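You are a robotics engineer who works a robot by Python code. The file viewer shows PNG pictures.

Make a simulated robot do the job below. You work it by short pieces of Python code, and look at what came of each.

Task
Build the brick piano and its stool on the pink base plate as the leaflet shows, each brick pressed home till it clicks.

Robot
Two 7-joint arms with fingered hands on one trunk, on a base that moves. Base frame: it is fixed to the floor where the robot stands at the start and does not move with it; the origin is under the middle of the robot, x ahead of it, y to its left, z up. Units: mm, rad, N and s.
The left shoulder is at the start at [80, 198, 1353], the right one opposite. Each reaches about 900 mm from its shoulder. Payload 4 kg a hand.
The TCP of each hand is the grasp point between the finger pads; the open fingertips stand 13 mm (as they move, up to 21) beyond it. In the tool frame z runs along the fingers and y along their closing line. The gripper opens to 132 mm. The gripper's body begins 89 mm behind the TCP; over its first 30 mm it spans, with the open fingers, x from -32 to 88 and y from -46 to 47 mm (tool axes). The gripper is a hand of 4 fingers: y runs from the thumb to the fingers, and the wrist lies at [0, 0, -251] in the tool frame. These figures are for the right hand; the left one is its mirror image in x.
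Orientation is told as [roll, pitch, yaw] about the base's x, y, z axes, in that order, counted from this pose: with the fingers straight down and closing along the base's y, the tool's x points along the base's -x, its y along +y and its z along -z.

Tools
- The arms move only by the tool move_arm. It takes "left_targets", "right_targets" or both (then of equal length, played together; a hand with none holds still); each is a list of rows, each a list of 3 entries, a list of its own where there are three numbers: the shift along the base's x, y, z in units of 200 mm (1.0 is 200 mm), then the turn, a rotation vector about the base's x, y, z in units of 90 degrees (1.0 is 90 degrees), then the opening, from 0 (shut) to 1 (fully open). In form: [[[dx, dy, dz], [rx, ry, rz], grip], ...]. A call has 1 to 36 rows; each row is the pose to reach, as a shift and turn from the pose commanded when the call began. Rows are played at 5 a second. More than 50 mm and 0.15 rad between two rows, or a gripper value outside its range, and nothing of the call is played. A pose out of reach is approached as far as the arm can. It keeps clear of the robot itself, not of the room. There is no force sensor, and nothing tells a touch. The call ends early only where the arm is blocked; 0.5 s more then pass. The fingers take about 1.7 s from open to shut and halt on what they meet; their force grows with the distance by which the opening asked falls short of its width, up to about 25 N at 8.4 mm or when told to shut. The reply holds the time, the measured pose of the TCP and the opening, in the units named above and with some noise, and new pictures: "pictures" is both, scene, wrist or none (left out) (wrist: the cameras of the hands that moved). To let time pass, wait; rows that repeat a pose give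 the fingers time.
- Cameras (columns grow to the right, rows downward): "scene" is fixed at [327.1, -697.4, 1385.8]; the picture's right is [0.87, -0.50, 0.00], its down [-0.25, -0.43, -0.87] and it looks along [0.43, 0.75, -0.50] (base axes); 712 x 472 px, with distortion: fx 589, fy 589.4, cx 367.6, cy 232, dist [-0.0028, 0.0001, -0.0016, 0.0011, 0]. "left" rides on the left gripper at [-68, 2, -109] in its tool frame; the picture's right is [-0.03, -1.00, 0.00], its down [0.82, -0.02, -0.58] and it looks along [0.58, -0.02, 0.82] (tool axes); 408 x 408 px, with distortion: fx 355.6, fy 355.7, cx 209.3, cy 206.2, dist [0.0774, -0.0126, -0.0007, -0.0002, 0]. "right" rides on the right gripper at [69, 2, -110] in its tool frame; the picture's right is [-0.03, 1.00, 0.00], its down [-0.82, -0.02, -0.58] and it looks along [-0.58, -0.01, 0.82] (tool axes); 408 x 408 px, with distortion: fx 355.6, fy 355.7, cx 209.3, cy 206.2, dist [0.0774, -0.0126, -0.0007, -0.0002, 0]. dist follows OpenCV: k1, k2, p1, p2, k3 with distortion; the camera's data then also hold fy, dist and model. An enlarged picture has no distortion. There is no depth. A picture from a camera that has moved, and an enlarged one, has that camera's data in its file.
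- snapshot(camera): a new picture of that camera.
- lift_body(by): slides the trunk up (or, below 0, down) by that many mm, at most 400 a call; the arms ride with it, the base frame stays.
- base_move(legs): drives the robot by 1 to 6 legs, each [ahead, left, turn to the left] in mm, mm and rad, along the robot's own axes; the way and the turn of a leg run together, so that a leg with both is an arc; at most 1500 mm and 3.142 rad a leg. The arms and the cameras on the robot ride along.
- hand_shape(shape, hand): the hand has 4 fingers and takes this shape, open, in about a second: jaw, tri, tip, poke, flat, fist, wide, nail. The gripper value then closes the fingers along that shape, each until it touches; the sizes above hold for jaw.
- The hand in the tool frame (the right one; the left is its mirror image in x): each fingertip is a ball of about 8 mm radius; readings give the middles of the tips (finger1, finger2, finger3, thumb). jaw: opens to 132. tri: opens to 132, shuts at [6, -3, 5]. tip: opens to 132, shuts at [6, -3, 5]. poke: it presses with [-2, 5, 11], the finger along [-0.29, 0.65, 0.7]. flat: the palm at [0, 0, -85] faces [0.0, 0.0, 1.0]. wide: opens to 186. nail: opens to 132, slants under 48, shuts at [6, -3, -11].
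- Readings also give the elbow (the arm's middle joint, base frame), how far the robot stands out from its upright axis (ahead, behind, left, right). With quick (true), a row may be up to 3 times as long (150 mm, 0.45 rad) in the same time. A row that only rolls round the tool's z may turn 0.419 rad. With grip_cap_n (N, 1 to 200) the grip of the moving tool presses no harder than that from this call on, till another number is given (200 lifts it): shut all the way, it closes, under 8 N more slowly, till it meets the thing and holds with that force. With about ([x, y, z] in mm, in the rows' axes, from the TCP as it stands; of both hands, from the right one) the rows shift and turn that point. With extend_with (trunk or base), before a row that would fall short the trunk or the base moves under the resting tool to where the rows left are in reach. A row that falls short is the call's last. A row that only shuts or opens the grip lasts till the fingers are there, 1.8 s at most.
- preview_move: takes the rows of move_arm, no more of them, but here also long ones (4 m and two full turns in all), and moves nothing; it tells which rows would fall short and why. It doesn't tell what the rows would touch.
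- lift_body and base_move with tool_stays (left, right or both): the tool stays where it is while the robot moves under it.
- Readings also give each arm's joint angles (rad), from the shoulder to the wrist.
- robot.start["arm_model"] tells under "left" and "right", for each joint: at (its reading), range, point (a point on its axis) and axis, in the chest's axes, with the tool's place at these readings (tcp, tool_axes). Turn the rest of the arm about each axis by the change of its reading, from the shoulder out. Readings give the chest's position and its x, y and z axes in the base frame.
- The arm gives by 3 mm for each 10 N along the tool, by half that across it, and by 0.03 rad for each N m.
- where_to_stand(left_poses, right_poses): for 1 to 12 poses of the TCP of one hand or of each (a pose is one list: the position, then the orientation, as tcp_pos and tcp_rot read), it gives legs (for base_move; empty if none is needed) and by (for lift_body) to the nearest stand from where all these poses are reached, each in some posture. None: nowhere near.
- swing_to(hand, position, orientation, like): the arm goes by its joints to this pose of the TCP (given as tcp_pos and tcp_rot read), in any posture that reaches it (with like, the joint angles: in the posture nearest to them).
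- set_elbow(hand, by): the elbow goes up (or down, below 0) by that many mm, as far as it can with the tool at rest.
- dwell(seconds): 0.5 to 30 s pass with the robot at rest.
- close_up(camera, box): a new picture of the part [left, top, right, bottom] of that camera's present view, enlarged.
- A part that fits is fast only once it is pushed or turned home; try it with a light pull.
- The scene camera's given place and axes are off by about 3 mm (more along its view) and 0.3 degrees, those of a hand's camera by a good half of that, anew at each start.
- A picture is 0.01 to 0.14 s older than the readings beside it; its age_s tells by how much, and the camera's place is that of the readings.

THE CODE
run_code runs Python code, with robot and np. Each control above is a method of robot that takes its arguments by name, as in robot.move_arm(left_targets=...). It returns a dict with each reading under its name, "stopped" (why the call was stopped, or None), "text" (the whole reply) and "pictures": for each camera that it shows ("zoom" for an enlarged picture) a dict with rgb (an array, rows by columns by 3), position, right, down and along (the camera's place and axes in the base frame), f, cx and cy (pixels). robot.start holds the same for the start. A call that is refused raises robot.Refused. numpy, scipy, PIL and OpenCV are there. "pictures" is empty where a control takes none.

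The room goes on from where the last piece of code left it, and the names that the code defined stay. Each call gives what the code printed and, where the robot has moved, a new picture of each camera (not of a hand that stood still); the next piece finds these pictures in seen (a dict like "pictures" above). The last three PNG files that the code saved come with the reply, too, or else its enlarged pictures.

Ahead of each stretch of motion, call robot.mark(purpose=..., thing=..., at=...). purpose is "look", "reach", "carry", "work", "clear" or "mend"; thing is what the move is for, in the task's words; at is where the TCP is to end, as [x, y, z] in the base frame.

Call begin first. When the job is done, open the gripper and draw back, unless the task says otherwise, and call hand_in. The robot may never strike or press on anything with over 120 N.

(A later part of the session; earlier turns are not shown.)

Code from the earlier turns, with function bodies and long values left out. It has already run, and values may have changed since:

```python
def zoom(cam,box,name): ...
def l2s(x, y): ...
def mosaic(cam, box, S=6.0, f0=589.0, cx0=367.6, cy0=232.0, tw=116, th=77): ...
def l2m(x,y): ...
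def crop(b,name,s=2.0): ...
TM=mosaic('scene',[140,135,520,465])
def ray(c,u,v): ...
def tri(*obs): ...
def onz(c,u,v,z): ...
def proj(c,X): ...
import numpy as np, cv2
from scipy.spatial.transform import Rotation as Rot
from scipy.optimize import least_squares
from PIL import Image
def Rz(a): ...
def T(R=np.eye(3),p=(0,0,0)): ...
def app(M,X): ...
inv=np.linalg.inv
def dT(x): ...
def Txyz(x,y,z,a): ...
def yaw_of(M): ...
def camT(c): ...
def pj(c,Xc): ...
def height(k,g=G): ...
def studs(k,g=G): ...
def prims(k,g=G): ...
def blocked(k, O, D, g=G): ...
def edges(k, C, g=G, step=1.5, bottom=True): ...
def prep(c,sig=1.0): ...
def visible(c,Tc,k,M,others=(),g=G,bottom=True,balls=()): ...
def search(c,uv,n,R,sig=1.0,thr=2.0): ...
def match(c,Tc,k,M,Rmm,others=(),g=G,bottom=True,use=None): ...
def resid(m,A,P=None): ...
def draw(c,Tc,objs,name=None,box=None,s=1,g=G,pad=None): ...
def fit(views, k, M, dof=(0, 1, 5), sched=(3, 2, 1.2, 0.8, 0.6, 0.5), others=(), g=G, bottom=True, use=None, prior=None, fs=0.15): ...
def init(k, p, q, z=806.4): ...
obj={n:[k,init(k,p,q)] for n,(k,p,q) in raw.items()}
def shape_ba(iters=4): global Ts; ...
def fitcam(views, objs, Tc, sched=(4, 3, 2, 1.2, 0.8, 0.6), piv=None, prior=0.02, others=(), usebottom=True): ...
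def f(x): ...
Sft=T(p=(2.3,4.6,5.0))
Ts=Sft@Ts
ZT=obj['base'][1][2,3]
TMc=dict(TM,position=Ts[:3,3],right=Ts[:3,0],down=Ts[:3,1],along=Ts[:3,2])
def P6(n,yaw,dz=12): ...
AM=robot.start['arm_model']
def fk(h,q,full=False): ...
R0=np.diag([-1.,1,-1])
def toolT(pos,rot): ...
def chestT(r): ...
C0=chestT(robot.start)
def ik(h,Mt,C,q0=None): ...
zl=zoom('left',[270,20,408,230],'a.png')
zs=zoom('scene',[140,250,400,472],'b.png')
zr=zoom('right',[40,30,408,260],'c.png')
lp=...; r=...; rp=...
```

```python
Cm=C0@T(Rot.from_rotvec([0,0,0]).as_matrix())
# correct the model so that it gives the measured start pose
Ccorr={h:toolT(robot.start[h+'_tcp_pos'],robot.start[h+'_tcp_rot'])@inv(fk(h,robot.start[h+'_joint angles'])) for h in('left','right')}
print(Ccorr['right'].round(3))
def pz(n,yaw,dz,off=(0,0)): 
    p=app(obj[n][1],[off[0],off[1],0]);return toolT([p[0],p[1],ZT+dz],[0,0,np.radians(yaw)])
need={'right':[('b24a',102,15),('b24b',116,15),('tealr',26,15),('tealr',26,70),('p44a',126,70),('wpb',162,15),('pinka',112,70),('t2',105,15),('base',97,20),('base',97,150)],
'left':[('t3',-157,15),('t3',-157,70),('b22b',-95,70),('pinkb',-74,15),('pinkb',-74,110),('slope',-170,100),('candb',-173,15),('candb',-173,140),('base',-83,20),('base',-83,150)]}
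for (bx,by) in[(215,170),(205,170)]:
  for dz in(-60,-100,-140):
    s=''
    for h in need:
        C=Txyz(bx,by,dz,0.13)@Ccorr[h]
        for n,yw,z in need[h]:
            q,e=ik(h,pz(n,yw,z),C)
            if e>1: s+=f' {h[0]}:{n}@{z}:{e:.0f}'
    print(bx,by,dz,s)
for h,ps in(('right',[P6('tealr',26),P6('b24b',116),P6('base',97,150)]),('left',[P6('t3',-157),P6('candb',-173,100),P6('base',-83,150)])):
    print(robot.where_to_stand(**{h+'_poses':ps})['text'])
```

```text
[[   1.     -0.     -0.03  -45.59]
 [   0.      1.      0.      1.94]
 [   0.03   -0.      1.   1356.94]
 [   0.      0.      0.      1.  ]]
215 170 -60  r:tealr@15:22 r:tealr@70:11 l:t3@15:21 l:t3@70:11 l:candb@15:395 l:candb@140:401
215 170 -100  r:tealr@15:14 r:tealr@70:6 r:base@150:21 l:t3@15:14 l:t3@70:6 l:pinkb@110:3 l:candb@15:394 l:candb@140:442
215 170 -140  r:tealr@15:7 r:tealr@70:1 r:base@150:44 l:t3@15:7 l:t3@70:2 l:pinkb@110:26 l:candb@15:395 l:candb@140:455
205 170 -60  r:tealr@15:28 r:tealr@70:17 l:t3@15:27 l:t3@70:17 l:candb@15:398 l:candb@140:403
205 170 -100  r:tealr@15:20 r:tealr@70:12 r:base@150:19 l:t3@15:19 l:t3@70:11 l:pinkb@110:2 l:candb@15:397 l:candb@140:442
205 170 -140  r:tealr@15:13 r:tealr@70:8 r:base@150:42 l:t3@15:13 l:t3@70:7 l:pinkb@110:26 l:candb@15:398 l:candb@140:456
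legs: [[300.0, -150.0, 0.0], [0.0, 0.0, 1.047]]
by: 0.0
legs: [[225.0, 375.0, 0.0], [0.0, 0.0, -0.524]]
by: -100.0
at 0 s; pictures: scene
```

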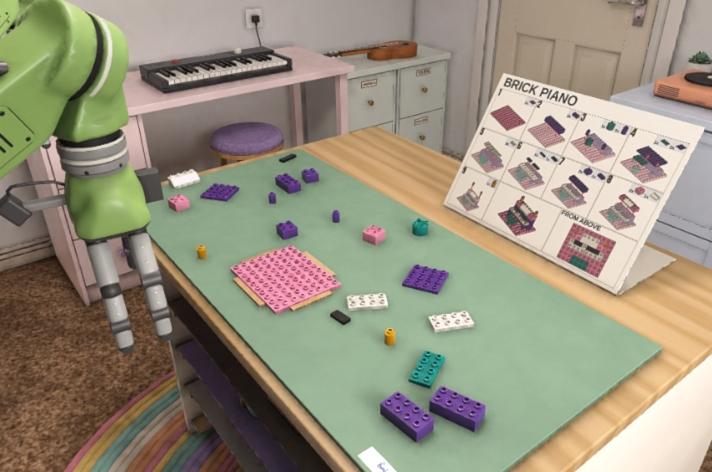

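```python
C=Ccorr['right']
sh=app(C,AM['right']['point'][1]);print(sh)
for dz in(-520,-480,-440,-400,-370,-340,-310,-280,-250):
    q=None;ok=[]
    for rr in list(range(340,660,10)):
        q,e=ik('right',toolT([sh[0]+rr,sh[1],sh[2]+dz],[0,0,1.57]),C,q)
        if e<0.7: ok.append(rr)
    q=None
    for rr in list(range(330,150,-10)):
        q,e=ik('right',toolT([sh[0]+rr,sh[1],sh[2]+dz],[0,0,1.57]),C,q)
        if e<0.7: ok.append(rr)
    print(dz,min(ok),max(ok))
# what the robot's own planner says about the far reach from here
for dz in(-200,-120,-50):
    rows=[[[ (x-363.7)/200,(-198+125.8)/200,dz/200],[0,0,1.0],1.0] for x in range(640,780,10)]
    print(dz,robot.preview_move(right_targets=rows)['text'])
```

```text
[  57.52 -196.33 1356.86]
-520 160 580
-480 160 600
-440 160 610
-400 160 630
-370 200 630
-340 250 640
-310 400 640
-280 430 640
-250 460 640
-200 right hand would fall short: row 3, 4, 5, 6, 7, 8, 9, 10, 11, 12, 13, 14 (row 3: the arm is stretched; short by 4.0 mm and 0.0 rad; no clear posture reaches the last pose from here; it does with the base 100.0 mm ahead and 0.0 to the left and the trunk moved by -300.0; with extend_with the robot looks for a place from which the rows are in reach)
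right fingertips at the last pose, as now bent (base frame): [[699.0, -217.0, 809.0], [699.0, -181.0, 809.0], [847.0, -181.0, 809.0], [847.0, -217.0, 809.0]]
-120 right hand would fall short: row 7, 8, 9, 10, 11, 12, 13, 14 (row 7: the arm is stretched; short by 9.0 mm and 0.0 rad; no clear posture reaches the last pose from here; it does with the base 100.0 mm ahead and 0.0 to the left and the trunk moved by -150.0; with extend_with the robot looks for a place from which the rows are in reach)
right fingertips at the last pose, as now bent (base frame): [[699.0, -217.0, 889.0], [699.0, -181.0, 889.0], [847.0, -181.0, 889.0], [847.0, -217.0, 889.0]]
-50 right hand would fall short: row 9, 10, 11, 12, 13, 14 (row 9: the arm is stretched; short by 10.0 mm and 0.0 rad; no clear posture reaches the last pose from here; it does with the base 100.0 mm ahead and 0.0 to the left and the trunk moved by -150.0; it does with the tool turned by [0.0, -0.524, 0.0] rad about the base axes; with extend_with the robot looks for a place from which the rows are in reach)
right fingertips at the last pose, as now bent (base frame): [[699.0, -217.0, 959.0], [699.0, -181.0, 959.0], [847.0, -181.0, 959.0], [847.0, -217.0, 959.0]]
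at 0 s; pictures: scene
```

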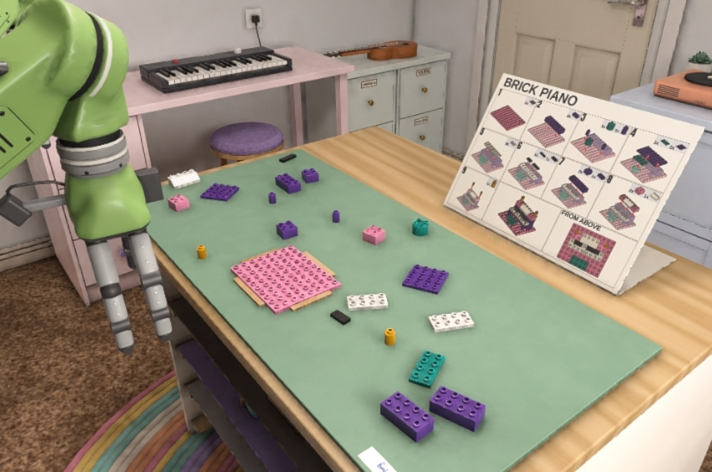

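```python
S0=robot.start['pictures']['scene']
print('desk foot',onz(S0,87,305,0),'table far corner',onz(S0,375,127,808),'left cam drawers',onz(robot.start['pictures']['left'],170,253,0))
th=0.13;V=np.array([[np.sin(th)/th,-(1-np.cos(th))/th],[(1-np.cos(th))/th,np.sin(th)/th]])
al=np.linalg.solve(V,[222,170]);print(al)
robot.mark(purpose='reach',thing='bricks and pink base plate',at=[599,92,906])
r=robot.base_move(legs=[[float(al[0]),float(al[1]),th]]);print(r['text'])
```

```text
desk foot [ 307.17 1447.5     0.  ] table far corner [1153.04  687.65  808.  ] left cam drawers [-630.85  635.38    0.  ]
[232.74 155.33]
clock: 2.5
left_tcp_pos: [500.9, 704.6, 1014.4]
left_tcp_rot: [-0.003, 0.002, 0.127]
left_width: 132.0
left_shape: jaw
left_fingertips: [[-18.3, 73.7, 4.9], [17.7, 74.5, 5.2], [17.6, -74.7, 4.5], [-17.8, -73.9, 4.9]]
left_joint angles: [0.836, -0.342, 1.447, 0.953, 1.85, 2.857, 2.585]
left_elbow: [336.8, 466.1, 1148.3]
right_tcp_pos: [600.7, 93.8, 1013.2]
right_tcp_rot: [-0.001, 0.001, 0.127]
right_width: 131.7
right_shape: jaw
right_fingertips: [[18.1, 73.7, 4.8], [-18.4, 73.8, 5.2], [-18.4, -74.1, 4.8], [17.9, -74.2, 4.8]]
right_joint angles: [-0.241, -0.902, 1.651, 1.312, 1.852, 2.854, 0.524]
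right_elbow: [333.2, -10.9, 1148.6]
trunk travel left (down, up): [-762.0, 78.0]
robot x, y, heading: [219.2, 172.3, 0.13]
stands out: [442.0, 275.0, 576.0, 293.0]
chest position: [222.2, 172.8, 1357.4]
chest axes: [[0.9919, 0.1272, -0.0018], [-0.1272, 0.9919, -0.0015], [0.0016, 0.0017, 1.0]]
at 3 s; pictures: scene, right, left
```

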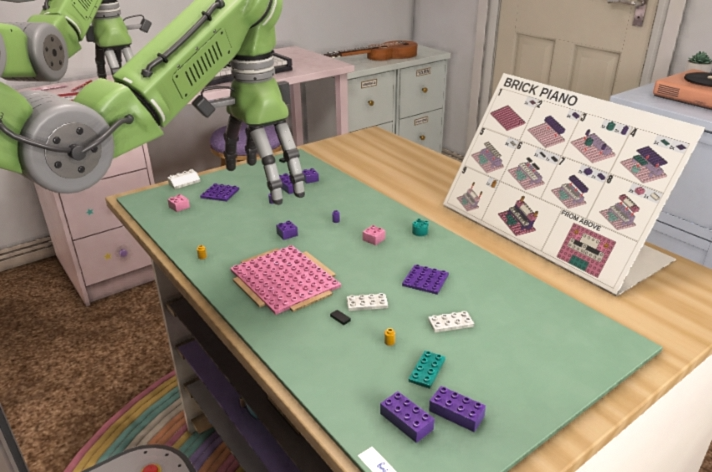

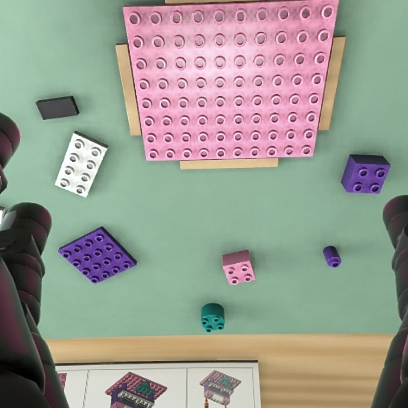

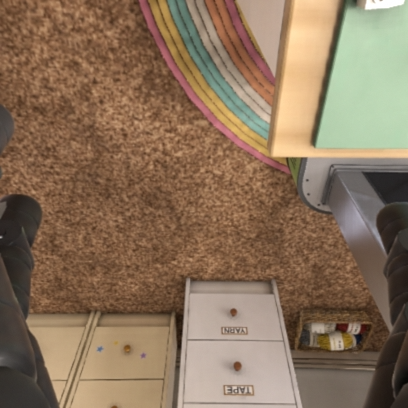

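```python
def avgT(Ms):
    R=Rot.from_matrix([M[:3,:3] for M in Ms]).mean().as_matrix();return T(R,np.mean([M[:3,3] for M in Ms],0))
def shots(cam,boxes): return [robot.close_up(camera=cam,box=[int(v) for v in b])['pictures']['zoom'] for b in boxes]
s=robot.snapshot(camera='right');print(s.keys(),s['text'])
zz=shots('right',[[110,0,250,140],[210,0,350,140],[130,90,270,230],[25,85,145,205],[50,200,170,320],[180,230,290,340],[290,145,408,275]])
for z in zz: print(z['position'],z['along'],z['f'])
Tn_=avgT([camT(z) for z in zz])
oo=[tuple(obj[n]) for n in('base','wpa','p44a','t2','pinka','tealr','lega','b22a')]
Tc1,info=fitcam(zz,oo,Tn_,sched=(4,3,2,1.2,0.8,0.6));print(info)
def show(D,p): print('d',app(D,p)-p,'rot',np.degrees(Rot.from_matrix(D[:3,:3]).as_rotvec()))
show(Tn_@inv(Tc1),obj['base'][1][:3,3])
CAL={'right':[],'left':[]}
CAL['right'].append((Tn_,Tc1))
Image.fromarray(np.hstack([draw(c,Tc1,oo,s=1) for c in zz[:4]])).save('a.png')
```

```text
dict_keys(['stopped', 'text', 'taken', 'pictures']) taken
[ 533.5   85.6 1122.4] [ 0.57  0.06 -0.82] 1044.1
[ 533.5   85.6 1122.4] [ 0.57  0.06 -0.82] 1050.8
[ 533.5   85.6 1122.4] [ 0.57  0.06 -0.82] 1039.4
[ 533.5   85.6 1122.4] [ 0.57  0.06 -0.82] 1222.5
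[ 533.5   85.6 1122.4] [ 0.57  0.06 -0.82] 1218.4
[ 533.5   85.6 1122.4] [ 0.57  0.06 -0.82] 1323.1
[ 533.5   85.6 1122.4] [ 0.57  0.06 -0.82] 1122.9
{'n': 7586, 'inl': 0.79, 'rms': 0.117}
d [-0.41 -0.66 -2.11] rot [ 0.26 -0.13  0.11]
at 3 s; pictures: a.png
```

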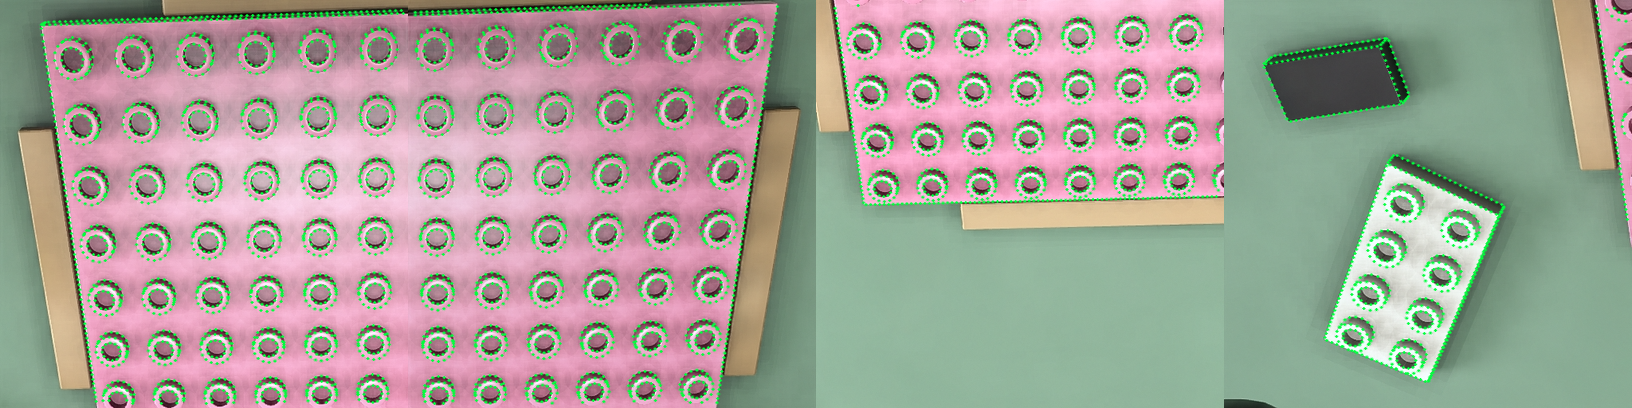

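```python
r=robot.lift_body(by=-110);print(r['text']);last=r
def tiles(n=3,lo=(40,0),hi=(380,408),size=None):
    size=size or int(max(hi[0]-lo[0],hi[1]-lo[1])/n)+6
    return [[x,y,x+size,y+size] for y in np.linspace(lo[1],hi[1]-size,n) for x in np.linspace(lo[0],hi[0]-size,n)]
zz=shots('right',tiles(3,(20,0),(400,300),135))
Tn_=avgT([camT(z) for z in zz])
Tc1,info=fitcam(zz,oo,Tn_,sched=(3,2,1.2,0.8,0.6));print(info)
show(Tn_@inv(Tc1),obj['base'][1][:3,3]);CAL['right'].append((Tn_,Tc1))
Image.fromarray(np.hstack([draw(c,Tc1,oo,s=1) for c in zz[:4]])).save('a.png')
```

```text
clock: 4.4
left_tcp_pos: [501.5, 702.6, 904.7]
left_tcp_rot: [-0.001, 0.0, 0.127]
left_width: 132.0
left_shape: jaw
left_fingertips: [[-18.3, 73.7, 4.9], [17.7, 74.5, 5.2], [17.6, -74.7, 4.5], [-17.8, -73.9, 4.9]]
left_joint angles: [0.836, -0.333, 1.41, 0.986, 1.841, 2.866, 2.576]
left_elbow: [336.9, 468.3, 1040.4]
right_tcp_pos: [599.8, 92.4, 905.2]
right_tcp_rot: [0.0, -0.001, 0.127]
right_width: 131.7
right_shape: jaw
right_fingertips: [[18.1, 73.7, 4.8], [-18.4, 73.8, 5.2], [-18.4, -74.1, 4.8], [17.9, -74.2, 4.8]]
right_joint angles: [-0.241, -0.885, 1.614, 1.332, 1.845, 2.862, 0.515]
right_elbow: [332.5, -16.6, 1041.2]
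trunk travel left (down, up): [-652.0, 188.0]
robot x, y, heading: [219.2, 172.3, 0.13]
stands out: [442.0, 275.0, 575.0, 293.0]
chest position: [219.9, 172.3, 1253.4]
chest axes: [[0.9919, 0.1271, -0.0011], [-0.1271, 0.9919, -0.0008], [0.001, 0.0009, 1.0]]
{'n': 6293, 'inl': 0.89, 'rms': 0.094}
d [-1.47 -1.74 -0.85] rot [ 0.26 -0.13  0.19]
at 4 s; pictures: scene, right, left, a.png
```

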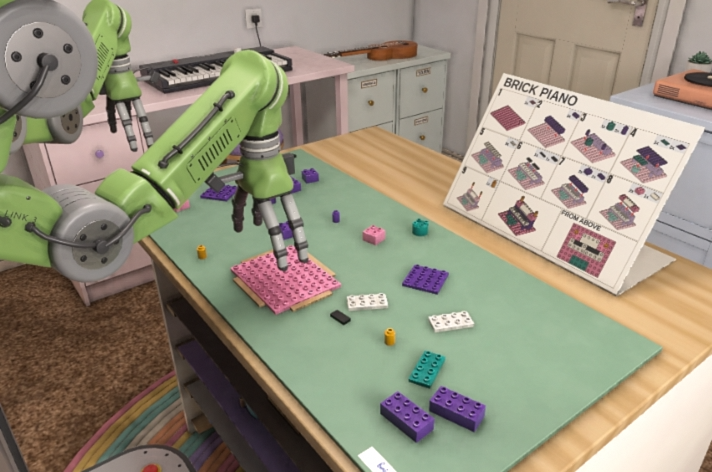

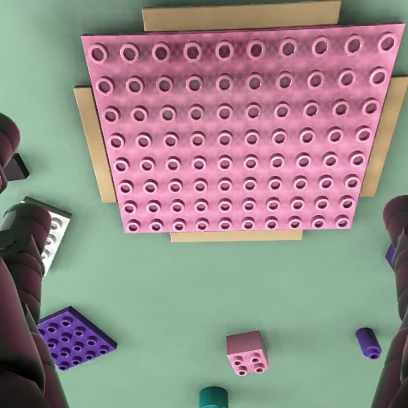

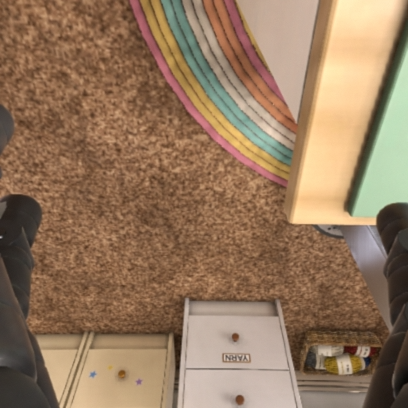

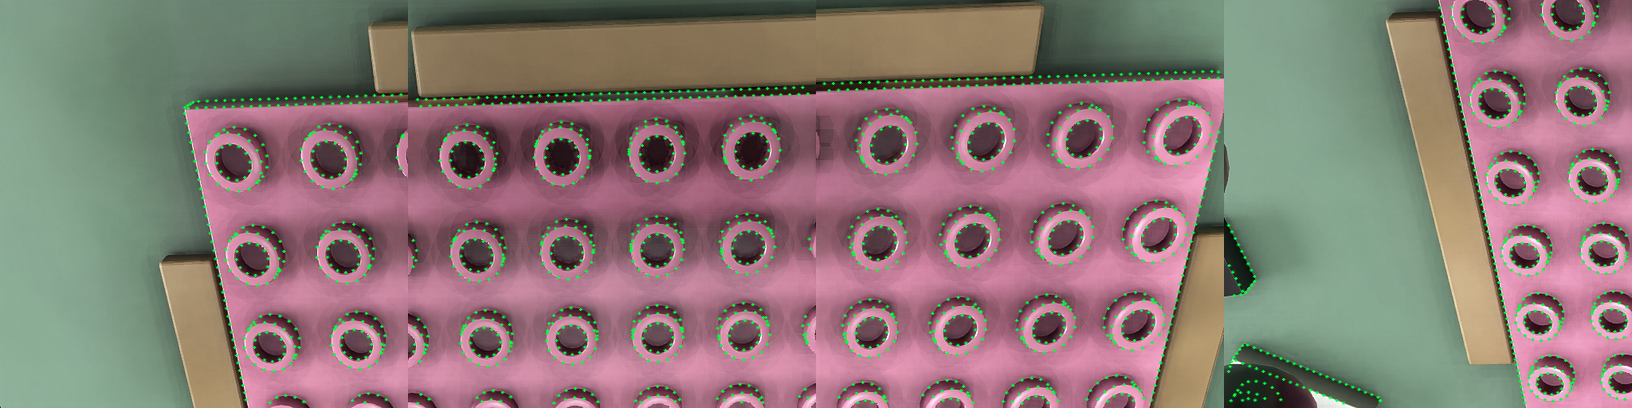

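```python
z=zoom('scene',[205,165,335,280],'a.png')
Mt=toolT(last['right_tcp_pos'],last['right_tcp_rot'])
zc=dict(z,position=Ts[:3,3],right=Ts[:3,0],down=Ts[:3,1],along=Ts[:3,2])
im=z['rgb'].copy();im=cv2.resize(im,None,fx=2,fy=2,interpolation=cv2.INTER_CUBIC)
for p in last['right_fingertips']:
    W=app(Mt,p);uv=proj(zc,W)*2;rr=8*z['f']/((W-Ts[:3,3])@Ts[:3,2])*2
    cv2.circle(im,(int(uv[0]),int(uv[1])),int(rr),(0,255,0),1,cv2.LINE_AA)
Image.fromarray(im).save('a.png')
```

```text
a.png 4.13 times; it has an f, cx and cy of its own (475, 712, 3)
at 4 s; pictures: a.png
```

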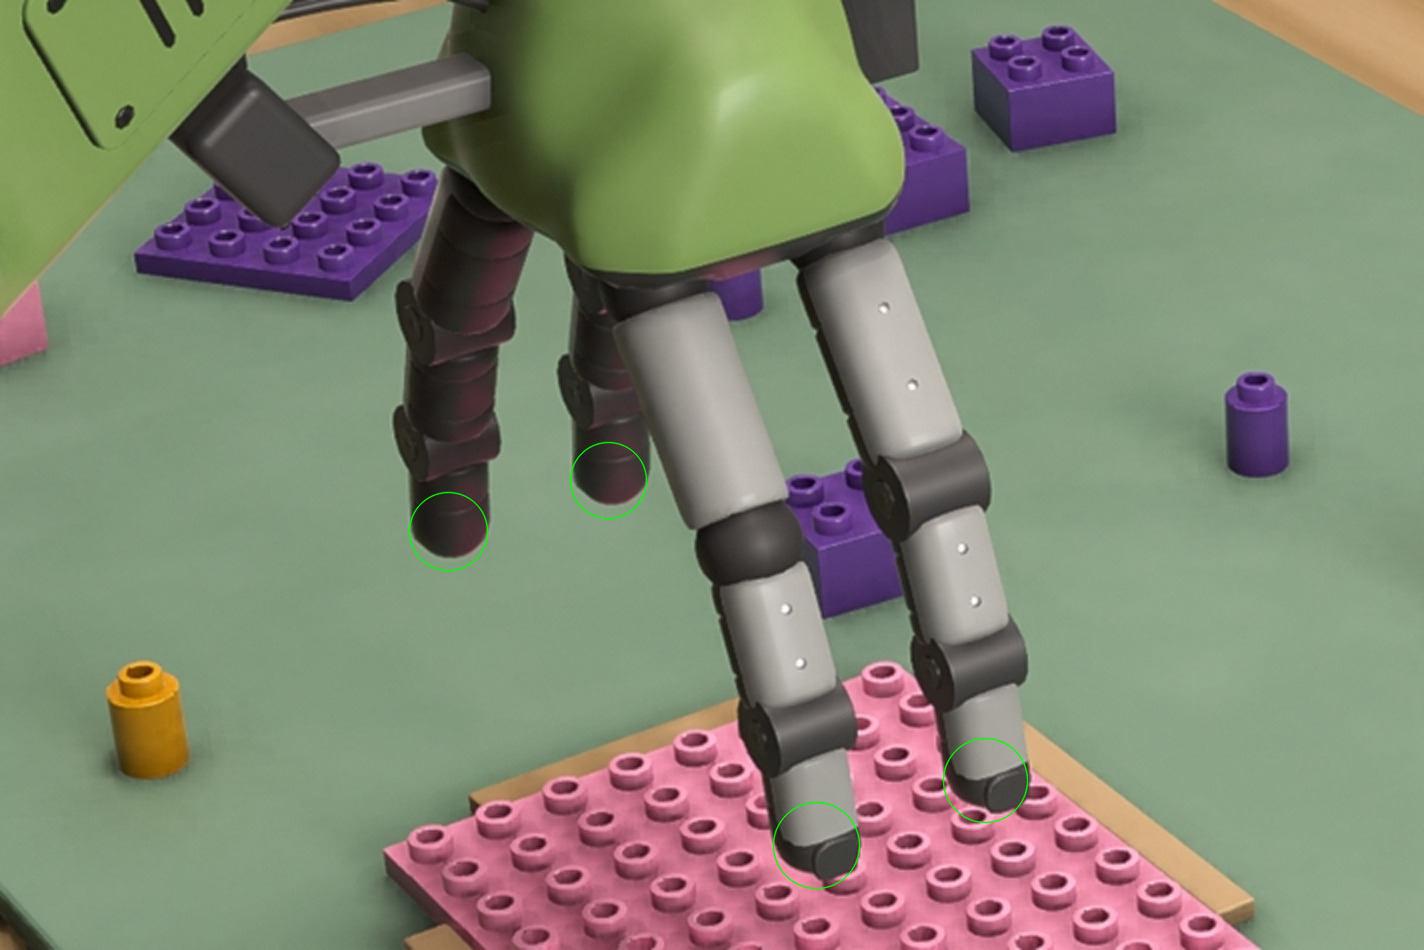

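```python
cmd={'right':toolT([600.2,93.0,904.6],[0,0,0.127]),'left':toolT([501.2,703.4,904.6],[0,0,0.127])}
cyaw={'right':0.127,'left':0.127}
grip={'right':1.0,'left':1.0}
OFF={'right':np.array([-1.0,-1.2,-1.5]),'left':np.array([-1.0,-1.2,-1.5])}  # robot = W + OFF
def dense(pts,rad):
    pts=[np.array(p,float) for p in pts];out=[pts[0]]
    def seg(a,b):
        n=max(1,int(np.linalg.norm(b-a)/0.5));out.extend(a+(b-a)*t for t in np.arange(1,n+1)/n)
    cur=pts[0]
    for i in range(1,len(pts)-1):
        a,b,c=pts[i-1],pts[i],pts[i+1];la,lc=np.linalg.norm(b-a),np.linalg.norm(c-b)
        if la<1e-6 or lc<1e-6: continue
        p=b+(a-b)/la*min(rad,la*0.5);q=b+(c-b)/lc*min(rad*2,lc*0.5) if lc>la else b+(c-b)/lc*min(rad,lc*0.5)
        if la>lc: p=b+(a-b)/la*min(rad*2,la*0.5)
        seg(cur,p);out.extend((1-t)**2*p+2*t*(1-t)*b+t*t*q for t in np.arange(1,81)/80);cur=q
    seg(cur,pts[-1]);return np.array(out)
def plan(h,pts,yaw=None,g=None,rad=25,vmax=46,v0=14,v1=8,acc=9,lead=0,tail=0,glead=None,tilt=None,n=None):
    # poses per row; pts in the robot's frame; yaw and grip change between lead mm after the start and tail mm before the end
    P=dense([cmd[h][:3,3]]+list(pts),rad);s=np.r_[0,np.cumsum(np.linalg.norm(np.diff(P,axis=0),axis=1))];L=s[-1]
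    y0=cyaw[h];y1=y0 if yaw is None else yaw;g0=grip[h];g1=g0 if g is None else g
    fr=lambda a,b:np.clip((s-a)/max(L-a-b,1e-6),0,1) if L>1e-3 else np.linspace(0,1,len(s))
    u=fr(lead,tail);ug=fr(lead if glead is None else glead,tail)
    v=np.minimum(vmax,np.minimum(np.sqrt((v0*0.6)**2+2*acc*s),np.sqrt((v1*0.6)**2+2*acc*(L-s))))
    dt=np.maximum.reduce([np.diff(s)/v[1:],np.abs(np.diff(u)*(y1-y0))/0.142,np.abs(np.diff(ug)*(g1-g0))/0.12])
    t=np.r_[0,np.cumsum(dt)];N=max(1,int(np.ceil(t[-1]-1e-6)),n or 0)
    tl0=Rot.from_matrix(cmd[h][:3,:3]@(Rz(y0)@R0).T).as_rotvec();tl1=tl0 if tilt is None else np.array(tilt,float)
    out=[]
    for tt in np.arange(1,N+1)/N*t[-1]:
        p=[np.interp(tt,t,P[:,i]) for i in range(3)];uu=np.interp(tt,t,u) if t[-1]>0 else 1.0;gg=np.interp(tt,t,ug) if t[-1]>0 else 1.0
        yy=y0+(y1-y0)*uu
        out.append((T(Rot.from_rotvec(tl0+(tl1-tl0)*uu).as_matrix()@Rz(yy)@R0,p),yy,g0+(g1-g0)*gg))
    return out
def torows(h,pl):
    out=[]
    for M,yy,g in pl:
        rv=Rot.from_matrix(M[:3,:3]@cmd[h][:3,:3].T).as_rotvec()
        out.append([[float(v) for v in (M[:3,3]-cmd[h][:3,3])/200],[float(v) for v in rv/(np.pi/2)],float(np.clip(g,0,1))])
    return out
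def meas(h,r=None):
    r=r or last;return toolT(r[h+'_tcp_pos'],r[h+'_tcp_rot'])
def play(plans,preview=False,**kw):
    global last
    N=max(len(p) for p in plans.values())
    plans={h:p+[p[-1]]*(N-len(p)) for h,p in plans.items()}
    if preview:
        r=robot.preview_move(**{h+'_targets':torows(h,p) for h,p in plans.items()});print(N,'rows:',r['text']);return r
    for i in range(0,N,36):
        r=robot.move_arm(**{h+'_targets':torows(h,p[i:i+36]) for h,p in plans.items()},**kw);last=r
        for h,p in plans.items(): cmd[h],cyaw[h],grip[h]=p[i:i+36][-1]
        if r['stopped']: print('STOPPED',r['stopped'],r['text']);break
    for h in plans:
        M=meas(h);print(h,'t',r['clock'],'rows',N,'tcp',M[:3,3],'err',M[:3,3]-cmd[h][:3,3],'rot err',np.degrees(Rot.from_matrix(M[:3,:3]@cmd[h][:3,:3].T).as_rotvec()),'w',r[h+'_width'])
    extra=[l for l in r['text'].split('\n') if not l.startswith(('clock','left_','right_','trunk tr','robot x','stands','chest'))]
    if extra: print(extra)
    return r
def pos(n): return obj[n][1][:3,3].copy()
def near(a,ref,per=np.pi): return a+np.round((ref-a)/per)*per
h='right';n='b24b'
yw=near(yaw_of(obj[n][1])+np.pi/2,np.radians(100));p=pos(n)+OFF[h]
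pl=plan(h,[p+[0,0,85],p+[0,0,48]],yaw=yw,g=38/132,tail=10)
play({h:pl},preview=True)
robot.mark(purpose='reach',thing='purple 2x4 brick',at=[float(v) for v in p+[0,0,20]])
r=play({h:pl});print(r['right_fingertips'],r['right_joint angles'])
```

```text
16 rows: right hand would fall short: row 5, 6, 7, 8, 9, 10, 11, 12, 13, 14, 15, 16 (row 5: the arm would meet the robot's body; short by 19.0 mm and 0.087 rad; another posture of the arm reaches the last pose; with extend_with the robot looks for a place from which the rows are in reach)
right fingertips at the last pose, as now bent (base frame): [[638.0, -335.0, 851.0], [622.0, -303.0, 851.0], [754.0, -237.0, 851.0], [770.0, -269.0, 851.0]]
right t 5.8 rows 16 tcp [625.7 -10.2 901.3] err [-71.14 274.24  43.4 ] rot err [ -0.11  -0.17 -81.09] w 109.4
["right hand out of reach, approached as far as the arm can: row 5 (row 5: the arm would meet the robot's body; short by 19.0 mm and 0.087 rad)", "right joints allow a turn about the tool's z of: [3.316, 0.0]"]
[[18.8, 59.4, 5.7], [-18.0, 59.3, 4.8], [-18.4, -58.4, 6.4], [18.4, -58.3, 6.2]] [0.11, -0.899, 1.662, 1.264, 1.957, 2.738, -0.213]
at 6 s; pictures: scene, right
```

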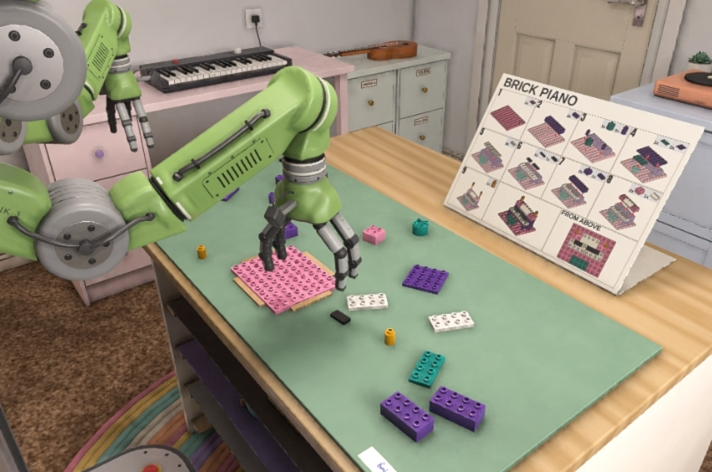

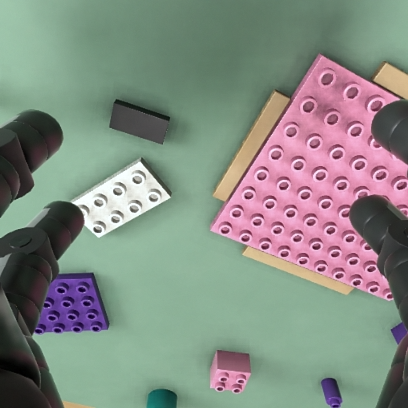

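```python
def nearobjs(Tc,maxd=420):
    out=[]
    for n,(k,M) in obj.items():
        X=app(inv(Tc),M[:3,3])
        if n not in HELD.values() and X[2]>20 and np.linalg.norm(X)<maxd and abs(X[0]/X[2])<0.8 and abs(X[1]/X[2])<0.8: out.append(n)
    return out
HELD={}
zz=shots('right',[[200,40,350,190],[200,160,350,310],[70,85,225,240],[30,255,130,355],[135,308,255,408],[290,40,408,158]])
Tn_=avgT([camT(z) for z in zz])
Tc1,info=fitcam(zz,oo,Tn_,sched=(3,2,1.2,0.8,0.6));print(info)
show(Tn_@inv(Tc1),obj['base'][1][:3,3]);CAL['right'].append((Tn_,Tc1))
def resync(h):
    M=meas(h);cmd[h]=M;cyaw[h]=near(last[h+'_tcp_rot'][2],cyaw[h] if False else last[h+'_tcp_rot'][2],2*np.pi);grip[h]=last[h+'_width']/132
resync('right');print(cyaw,last['right_tcp_rot'],last['chest position'])
for via in([[700,-60,890]],[[730,-40,885]],[[690,-10,880],[730,-150,880]],[[760,-60,885]]):
    pl=plan(h,via+[p+[0,0,70],p+[0,0,48]],yaw=yw,g=38/132,tail=10,rad=40,tilt=[0,0,0])
    print(via);play({h:pl},preview=True)
```

```text
{'n': 4075, 'inl': 0.86, 'rms': 0.088}
d [-1.72 -1.15 -0.95] rot [0.23 0.01 0.08]
{'right': np.float64(0.618), 'left': 0.127} [-0.003, 0.001, 0.618] [219.9, 172.2, 1253.4]
[[700, -60, 890]]
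13 rows: right hand would fall short: row 1, 2, 3, 4, 5, 6, 7, 8, 9, 10, 11, 12, 13 (row 1: the arm would meet the robot's body; short by 12.0 mm and 0.052 rad; another posture of the arm reaches the last pose; with extend_with the robot looks for a place from which the rows are in reach)
right fingertips at the last pose, as now bent (base frame): [[652.0, -327.0, 852.0], [636.0, -294.0, 852.0], [741.0, -242.0, 851.0], [757.0, -275.0, 851.0]]
[[730, -40, 885]]
13 rows: right hand would fall short: row 1, 2, 3, 4, 5, 6, 7, 8, 9, 10, 11, 12, 13 (row 1: the arm would meet the robot's body; short by 13.0 mm and 0.052 rad; another posture of the arm reaches the last pose; with extend_with the robot looks for a place from which the rows are in reach)
right fingertips at the last pose, as now bent (base frame): [[652.0, -327.0, 852.0], [636.0, -294.0, 852.0], [741.0, -242.0, 851.0], [757.0, -275.0, 851.0]]
[[690, -10, 880], [730, -150, 880]]
13 rows: every row is in reach
right fingertips at the last pose, as now bent (base frame): [[652.0, -327.0, 852.0], [636.0, -294.0, 852.0], [741.0, -242.0, 851.0], [757.0, -275.0, 851.0]]
[[760, -60, 885]]
13 rows: right hand would fall short: row 1, 2, 3, 4, 5, 6, 7, 8, 9, 10, 11, 12, 13 (row 1: the arm would meet the robot's body; short by 13.0 mm and 0.052 rad; another posture of the arm reaches the last pose; with extend_with the robot looks for a place from which the rows are in reach)
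right fingertips at the last pose, as now bent (base frame): [[652.0, -327.0, 852.0], [636.0, -294.0, 852.0], [741.0, -242.0, 851.0], [757.0, -275.0, 851.0]]
at 6 s; pictures: scene, 089_zoom.png, 090_zoom.png, 091_zoom.png
```

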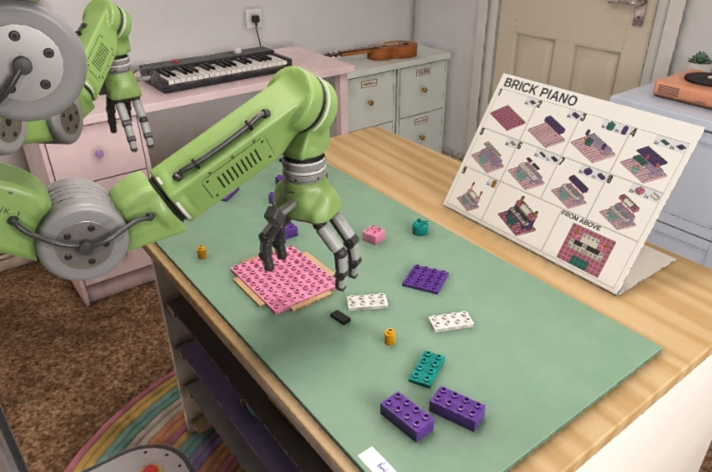

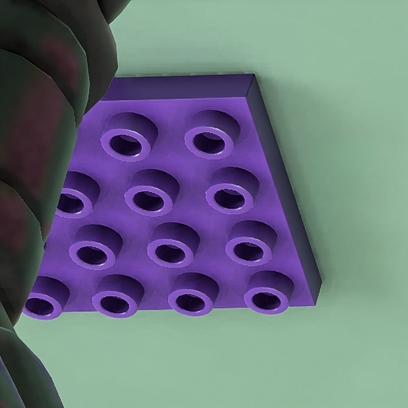

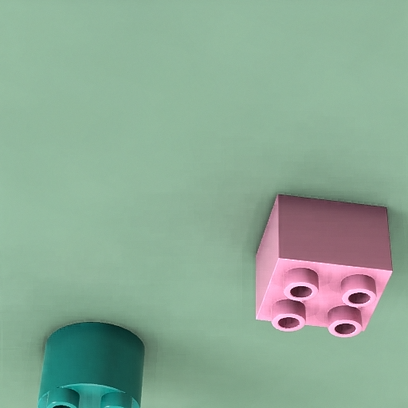

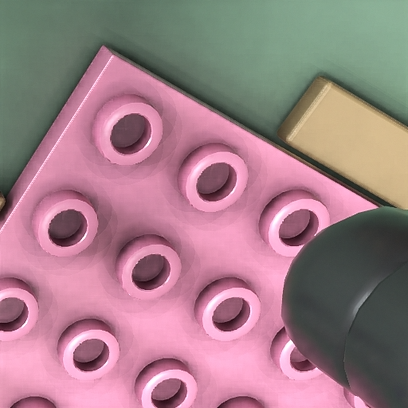

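```python
def okp(plans):
    N=max(len(p) for p in plans.values());plans={h:p+[p[-1]]*(N-len(p)) for h,p in plans.items()}
    if N>36:
        idx=np.unique(np.linspace(0,N-1,36).round().astype(int));plans={h:[p[i] for i in idx] for h,p in plans.items()}
    r=robot.preview_move(**{h+'_targets':torows(h,p) for h,p in plans.items()})
    return 'fall short' not in r['text'],r['text']
def go(plans,**kw):
    ok,t=okp(plans)
    if not ok: raise RuntimeError('preview: '+t)
    return play(plans,**kw)
pl=plan(h,[[690,-10,880],[730,-150,880],p+[0,0,70],p+[0,0,48]],yaw=yw,g=38/132,tail=10,rad=40,tilt=[0,0,0])
r=go({h:pl});print(r['right_fingertips'],r['right_joint angles'])
```

```text
right t 9.5 rows 13 tcp [ 697.7 -285.1  857.3] err [ 0.86 -0.66 -0.6 ] rot err [-0.23  0.33 -0.3 ] w 37.3
["right joints allow a turn about the tool's z of: [5.236, -1.222]"]
[[18.0, 27.1, 4.6], [-18.4, 25.5, 4.8], [-18.2, -27.2, 5.1], [17.8, -26.5, 5.0]] [0.752, -0.099, 1.415, 0.487, 2.318, 2.271, -1.906]
at 10 s; pictures: scene, right
```

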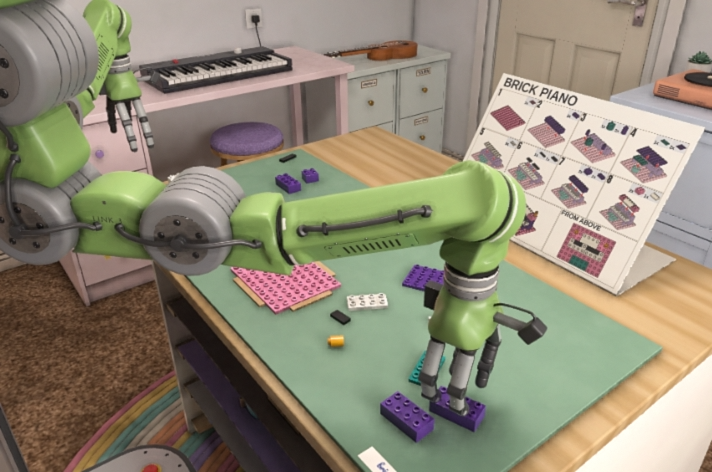

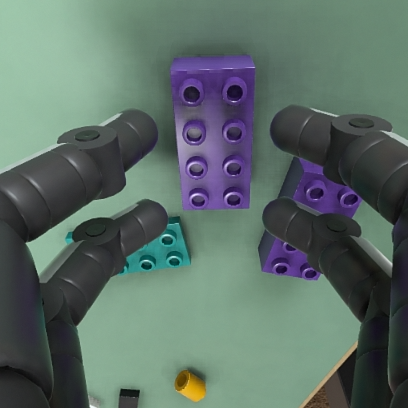

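```python
print(last['text'])
def sc(box):
    z=robot.close_up(camera='scene',box=[int(v) for v in box])['pictures']['zoom'];return z
def scbox(P,half=(58,38)):
    uv=proj(dict(S0,position=Ts[:3,3],right=Ts[:3,0],down=Ts[:3,1],along=Ts[:3,2]),P)
    x=np.clip(uv[0]-half[0],0,712-2*half[0]);y=np.clip(uv[1]-half[1],0,472-2*half[1]);return [x,y,x+2*half[0],y+2*half[1]]
z=sc([290,280,440,380]);Image.fromarray(z['rgb']).save('a.png')
for n in('t2','wpa','wpb','b24a','base'):
    z=sc(scbox(pos(n)));M,info=fit([(z,Ts)],*obj[n],sched=(2,1,0.6),bottom=n!='base');print(n,M[:3,3]-pos(n),info)
zz=shots('right',[[100,340,220,408]]);Image.fromarray(zz[0]['rgb']).save('b.png')
```

```text
clock: 9.5
left_tcp_pos: [500.0, 702.4, 904.3]
left_tcp_rot: [0.001, 0.0, 0.128]
left_width: 132.0
left_shape: jaw
left_fingertips: [[-18.3, 73.7, 4.9], [17.7, 74.5, 5.2], [17.6, -74.7, 4.5], [-17.8, -73.9, 4.9]]
left_joint angles: [0.836, -0.344, 1.44, 0.963, 1.854, 2.854, 2.587]
left_elbow: [337.3, 468.3, 1041.6]
right_tcp_pos: [697.7, -285.1, 857.3]
right_tcp_rot: [0.007, 0.001, 2.028]
right_width: 37.3
right_shape: jaw
right_fingertips: [[18.0, 27.1, 4.6], [-18.4, 25.5, 4.8], [-18.2, -27.2, 5.1], [17.8, -26.5, 5.0]]
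right_joint angles: [0.752, -0.099, 1.415, 0.487, 2.318, 2.271, -1.906]
right_elbow: [451.8, -105.8, 1073.1]
right joints allow a turn about the tool's z of: [5.236, -1.222]
trunk travel left (down, up): [-656.0, 184.0]
robot x, y, heading: [219.2, 172.3, 0.13]
stands out: [487.0, 275.0, 574.0, 606.0]
chest position: [221.8, 171.1, 1249.3]
chest axes: [[0.9919, 0.1271, -0.0016], [-0.1271, 0.9919, 0.0001], [0.0016, 0.0001, 1.0]]
t2 [ 0.06 -0.07  0.  ] {'n': 105, 'inl': 0.78, 'rms': 0.09}
wpa [-0.06 -0.13  0.  ] {'n': 508, 'inl': 0.91, 'rms': 0.065}
wpb [0.05 0.16 0.  ] {'n': 510, 'inl': 0.04, 'rms': 0.127}
b24a [ 0.02 -0.01  0.  ] {'n': 553, 'inl': 0.86, 'rms': 0.085}
base [-0.09 -0.23  0.  ] {'n': 3604, 'inl': 0.65, 'rms': 0.07}
at 10 s; pictures: a.png, b.png
```

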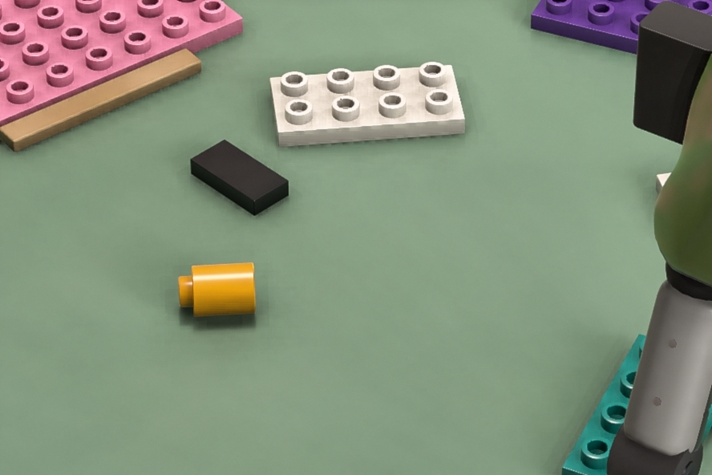

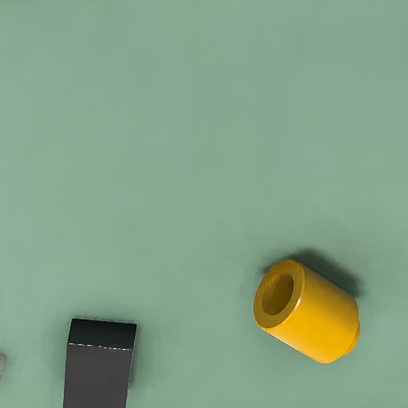

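```python
canda_old=obj.pop('canda')
XN={}
XN['right']=inv(toolT(robot.start['right_tcp_pos'],robot.start['right_tcp_rot']))@camT(robot.start['pictures']['right'])
XN['left']=inv(toolT(robot.start['left_tcp_pos'],robot.start['left_tcp_rot']))@camT(robot.start['pictures']['left'])
print(XN['right'].round(3),XN['left'].round(3))
XC={k:v.copy() for k,v in XN.items()}   # calibrated camera in the tool frame
def cmask(c,dark=True):
    im=cv2.GaussianBlur(c['rgb'],(0,0),2).astype(np.float32);mx=im.max(2);mn=im.min(2)
    m=((mx-mn<0.22*mx+4)&(mx<135)).astype(np.uint8)
    k=max(3,int(c['f']/355*6));m=cv2.morphologyEx(m,cv2.MORPH_OPEN,cv2.getStructuringElement(cv2.MORPH_ELLIPSE,(2*k+1,2*k+1)))
    k=max(3,int(c['f']/355*3));m=cv2.dilate(m,cv2.getStructuringElement(cv2.MORPH_ELLIPSE,(2*k+1,2*k+1)))
    c['mask']=m==0;return c
zz=[cmask(c) for c in shots('right',[[150,45,275,170],[150,110,275,235],[250,150,385,285],[90,190,210,310]])]
Tn_=avgT([camT(z) for z in zz])
oo2=[tuple(obj[n]) for n in('b24b','b24a','tealp')]
Tc1,info=fitcam(zz,oo2,T(p=-OFF['right'])@Tn_,sched=(3,2,1.2,0.8,0.6));print(info)
show(Tn_@inv(Tc1),pos('b24b'));CAL['right'].append((Tn_,Tc1))
def vis(zz,Tc,oo,name='a.png'):
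    ims=[]
    for c in zz:
        im=draw(c,Tc,oo).copy()
        if 'mask' in c: im[~c['mask'],0]=np.minimum(255,im[~c['mask'],0].astype(int)+60)
        ims.append(im)
    Image.fromarray(np.hstack(ims)).save(name)
vis(zz,Tc1,oo2)
print('brick in tool',(XN['right']@inv(Tc1)@obj['b24b'][1]).round(3))
```

```text
[[  -0.03   -0.81   -0.58   66.39]
 [   1.     -0.02   -0.01    1.63]
 [  -0.     -0.58    0.81 -108.87]
 [   0.      0.      0.      1.  ]] [[  -0.03    0.82    0.58  -68.82]
 [  -1.     -0.02   -0.02    0.33]
 [  -0.     -0.58    0.82 -108.36]
 [   0.      0.      0.      1.  ]]
{'n': 998, 'inl': 0.86, 'rms': 0.108}
d [-0.59 -3.78 -1.13] rot [-0.    0.03  0.14]
brick in tool [[-0.01 -1.    0.   -0.93]
 [-1.    0.01  0.    2.01]
 [-0.   -0.   -1.   46.95]
 [ 0.    0.    0.    1.  ]]
at 10 s; pictures: a.png
```

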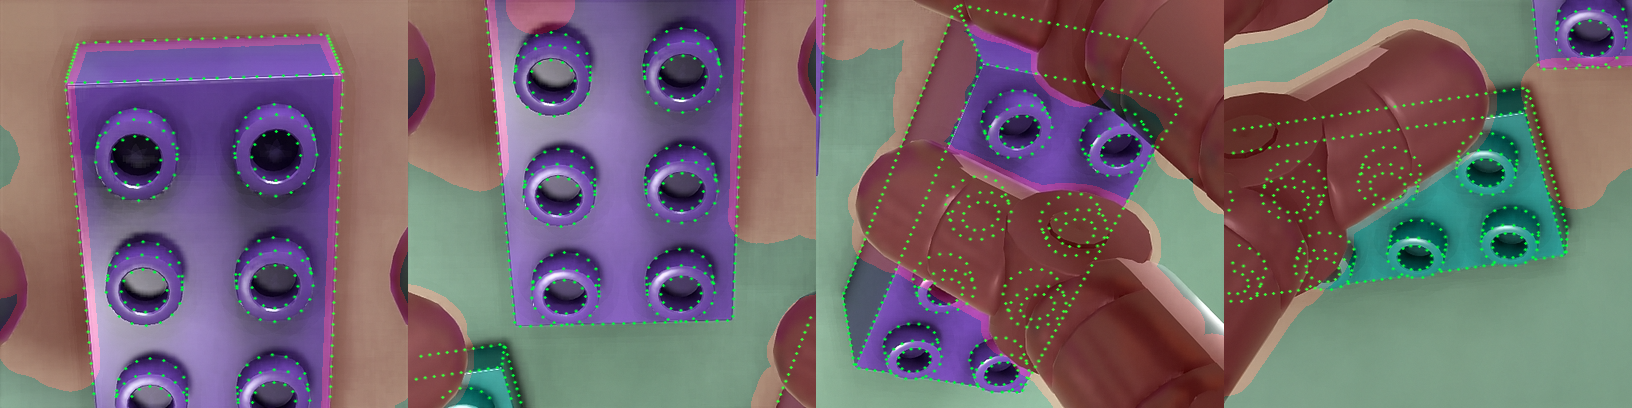

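```python
print((inv(meas('right'))@Tn_).round(3))
def fitballs(h,X0,tips,r=8.0,name=None,idx=None,sched=(2.5,1.5,1,0.7),fitr=False):
    c0=dict(f=355.6,cx=209.3,cy=206.2);views=[]
    tips=np.array(tips,float)
    if idx is not None: tips=tips[idx]
    for p in tips:
        uv=pj(c0,app(inv(X0),p));views.append(shots(h,[[uv[0]-45,uv[1]-45,uv[0]+45,uv[1]+45]])[0])
    x=np.zeros(4)
    def cir(p,X,rr):
        C=app(inv(X),p);d=np.linalg.norm(C);w=C/d
        dn=X[:3,:3].T@np.array([0,-np.sign(p[1])*0.25,1.0]);a=dn-w*(dn@w);a/=np.linalg.norm(a);b=np.cross(w,a)
        th=np.radians(np.linspace(-80,80,41));rr2=rr*np.sqrt(1-(rr/d)**2)
        return C*(1-(rr/d)**2)+rr2*(np.cos(th)[:,None]*a+np.sin(th)[:,None]*b),C
    for R in sched:
        X=T(p=x[:3])@X0;ms=[]
        for p,c in zip(tips,views):
            P,C=cir(p,X,r+x[3]);uv=pj(c,P);n=uv-pj(c,C);n/=np.linalg.norm(n,axis=1)[:,None];ppm=c['f']/C[2]
            off,good,st=search(c,uv,n,np.ceil(R*ppm),sig=1.6,thr=6);ms.append((uv+off[:,None]*n,n,good,ppm))
        def f(x):
            X=T(p=x[:3])@X0
            return np.concatenate([(((pj(c,cir(p,X,r+x[3])[0])-q)*n).sum(1)/ppm)[g] for p,c,(q,n,g,ppm) in zip(tips,views,ms)]+[x*[0.05,0.05,0.05,0.05 if fitr else 100]])
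        s=least_squares(f,x,loss='cauchy',f_scale=0.4);x=s.x
    X=T(p=x[:3])@X0
    if name:
        ims=[]
        for p,c in zip(tips,views):
            im=c['rgb'].copy()
            for u,v in pj(c,cir(p,X,r+x[3])[0]): cv2.circle(im,(int(u),int(v)),1,(0,255,0),-1)
            ims.append(im)
        Image.fromarray(np.hstack(ims)).save(name)
    return X,x,np.median(np.abs(s.fun))
X0=XN['right'].copy();X0[:3,3]=[69,2,-110]
X,x,e=fitballs('right',X0,last['right_fingertips'],name='a.png');print(X[:3,3],x,e)
X,x,e=fitballs('right',X0,last['right_fingertips'],name='b.png',fitr=True);print(X[:3,3],x,e)
```

```text
[[  -0.02   -0.82   -0.58   68.45]
 [   1.     -0.02   -0.02    0.95]
 [   0.     -0.58    0.82 -108.93]
 [   0.      0.      0.      1.  ]]
[  67.14   -0.05 -107.01] [-1.86 -2.05  2.99  0.  ] 0.16576549611770378
[  67.07   -0.07 -106.69] [-1.93 -2.07  3.31  0.09] 0.1709296614446571
at 10 s; pictures: a.png, b.png
```

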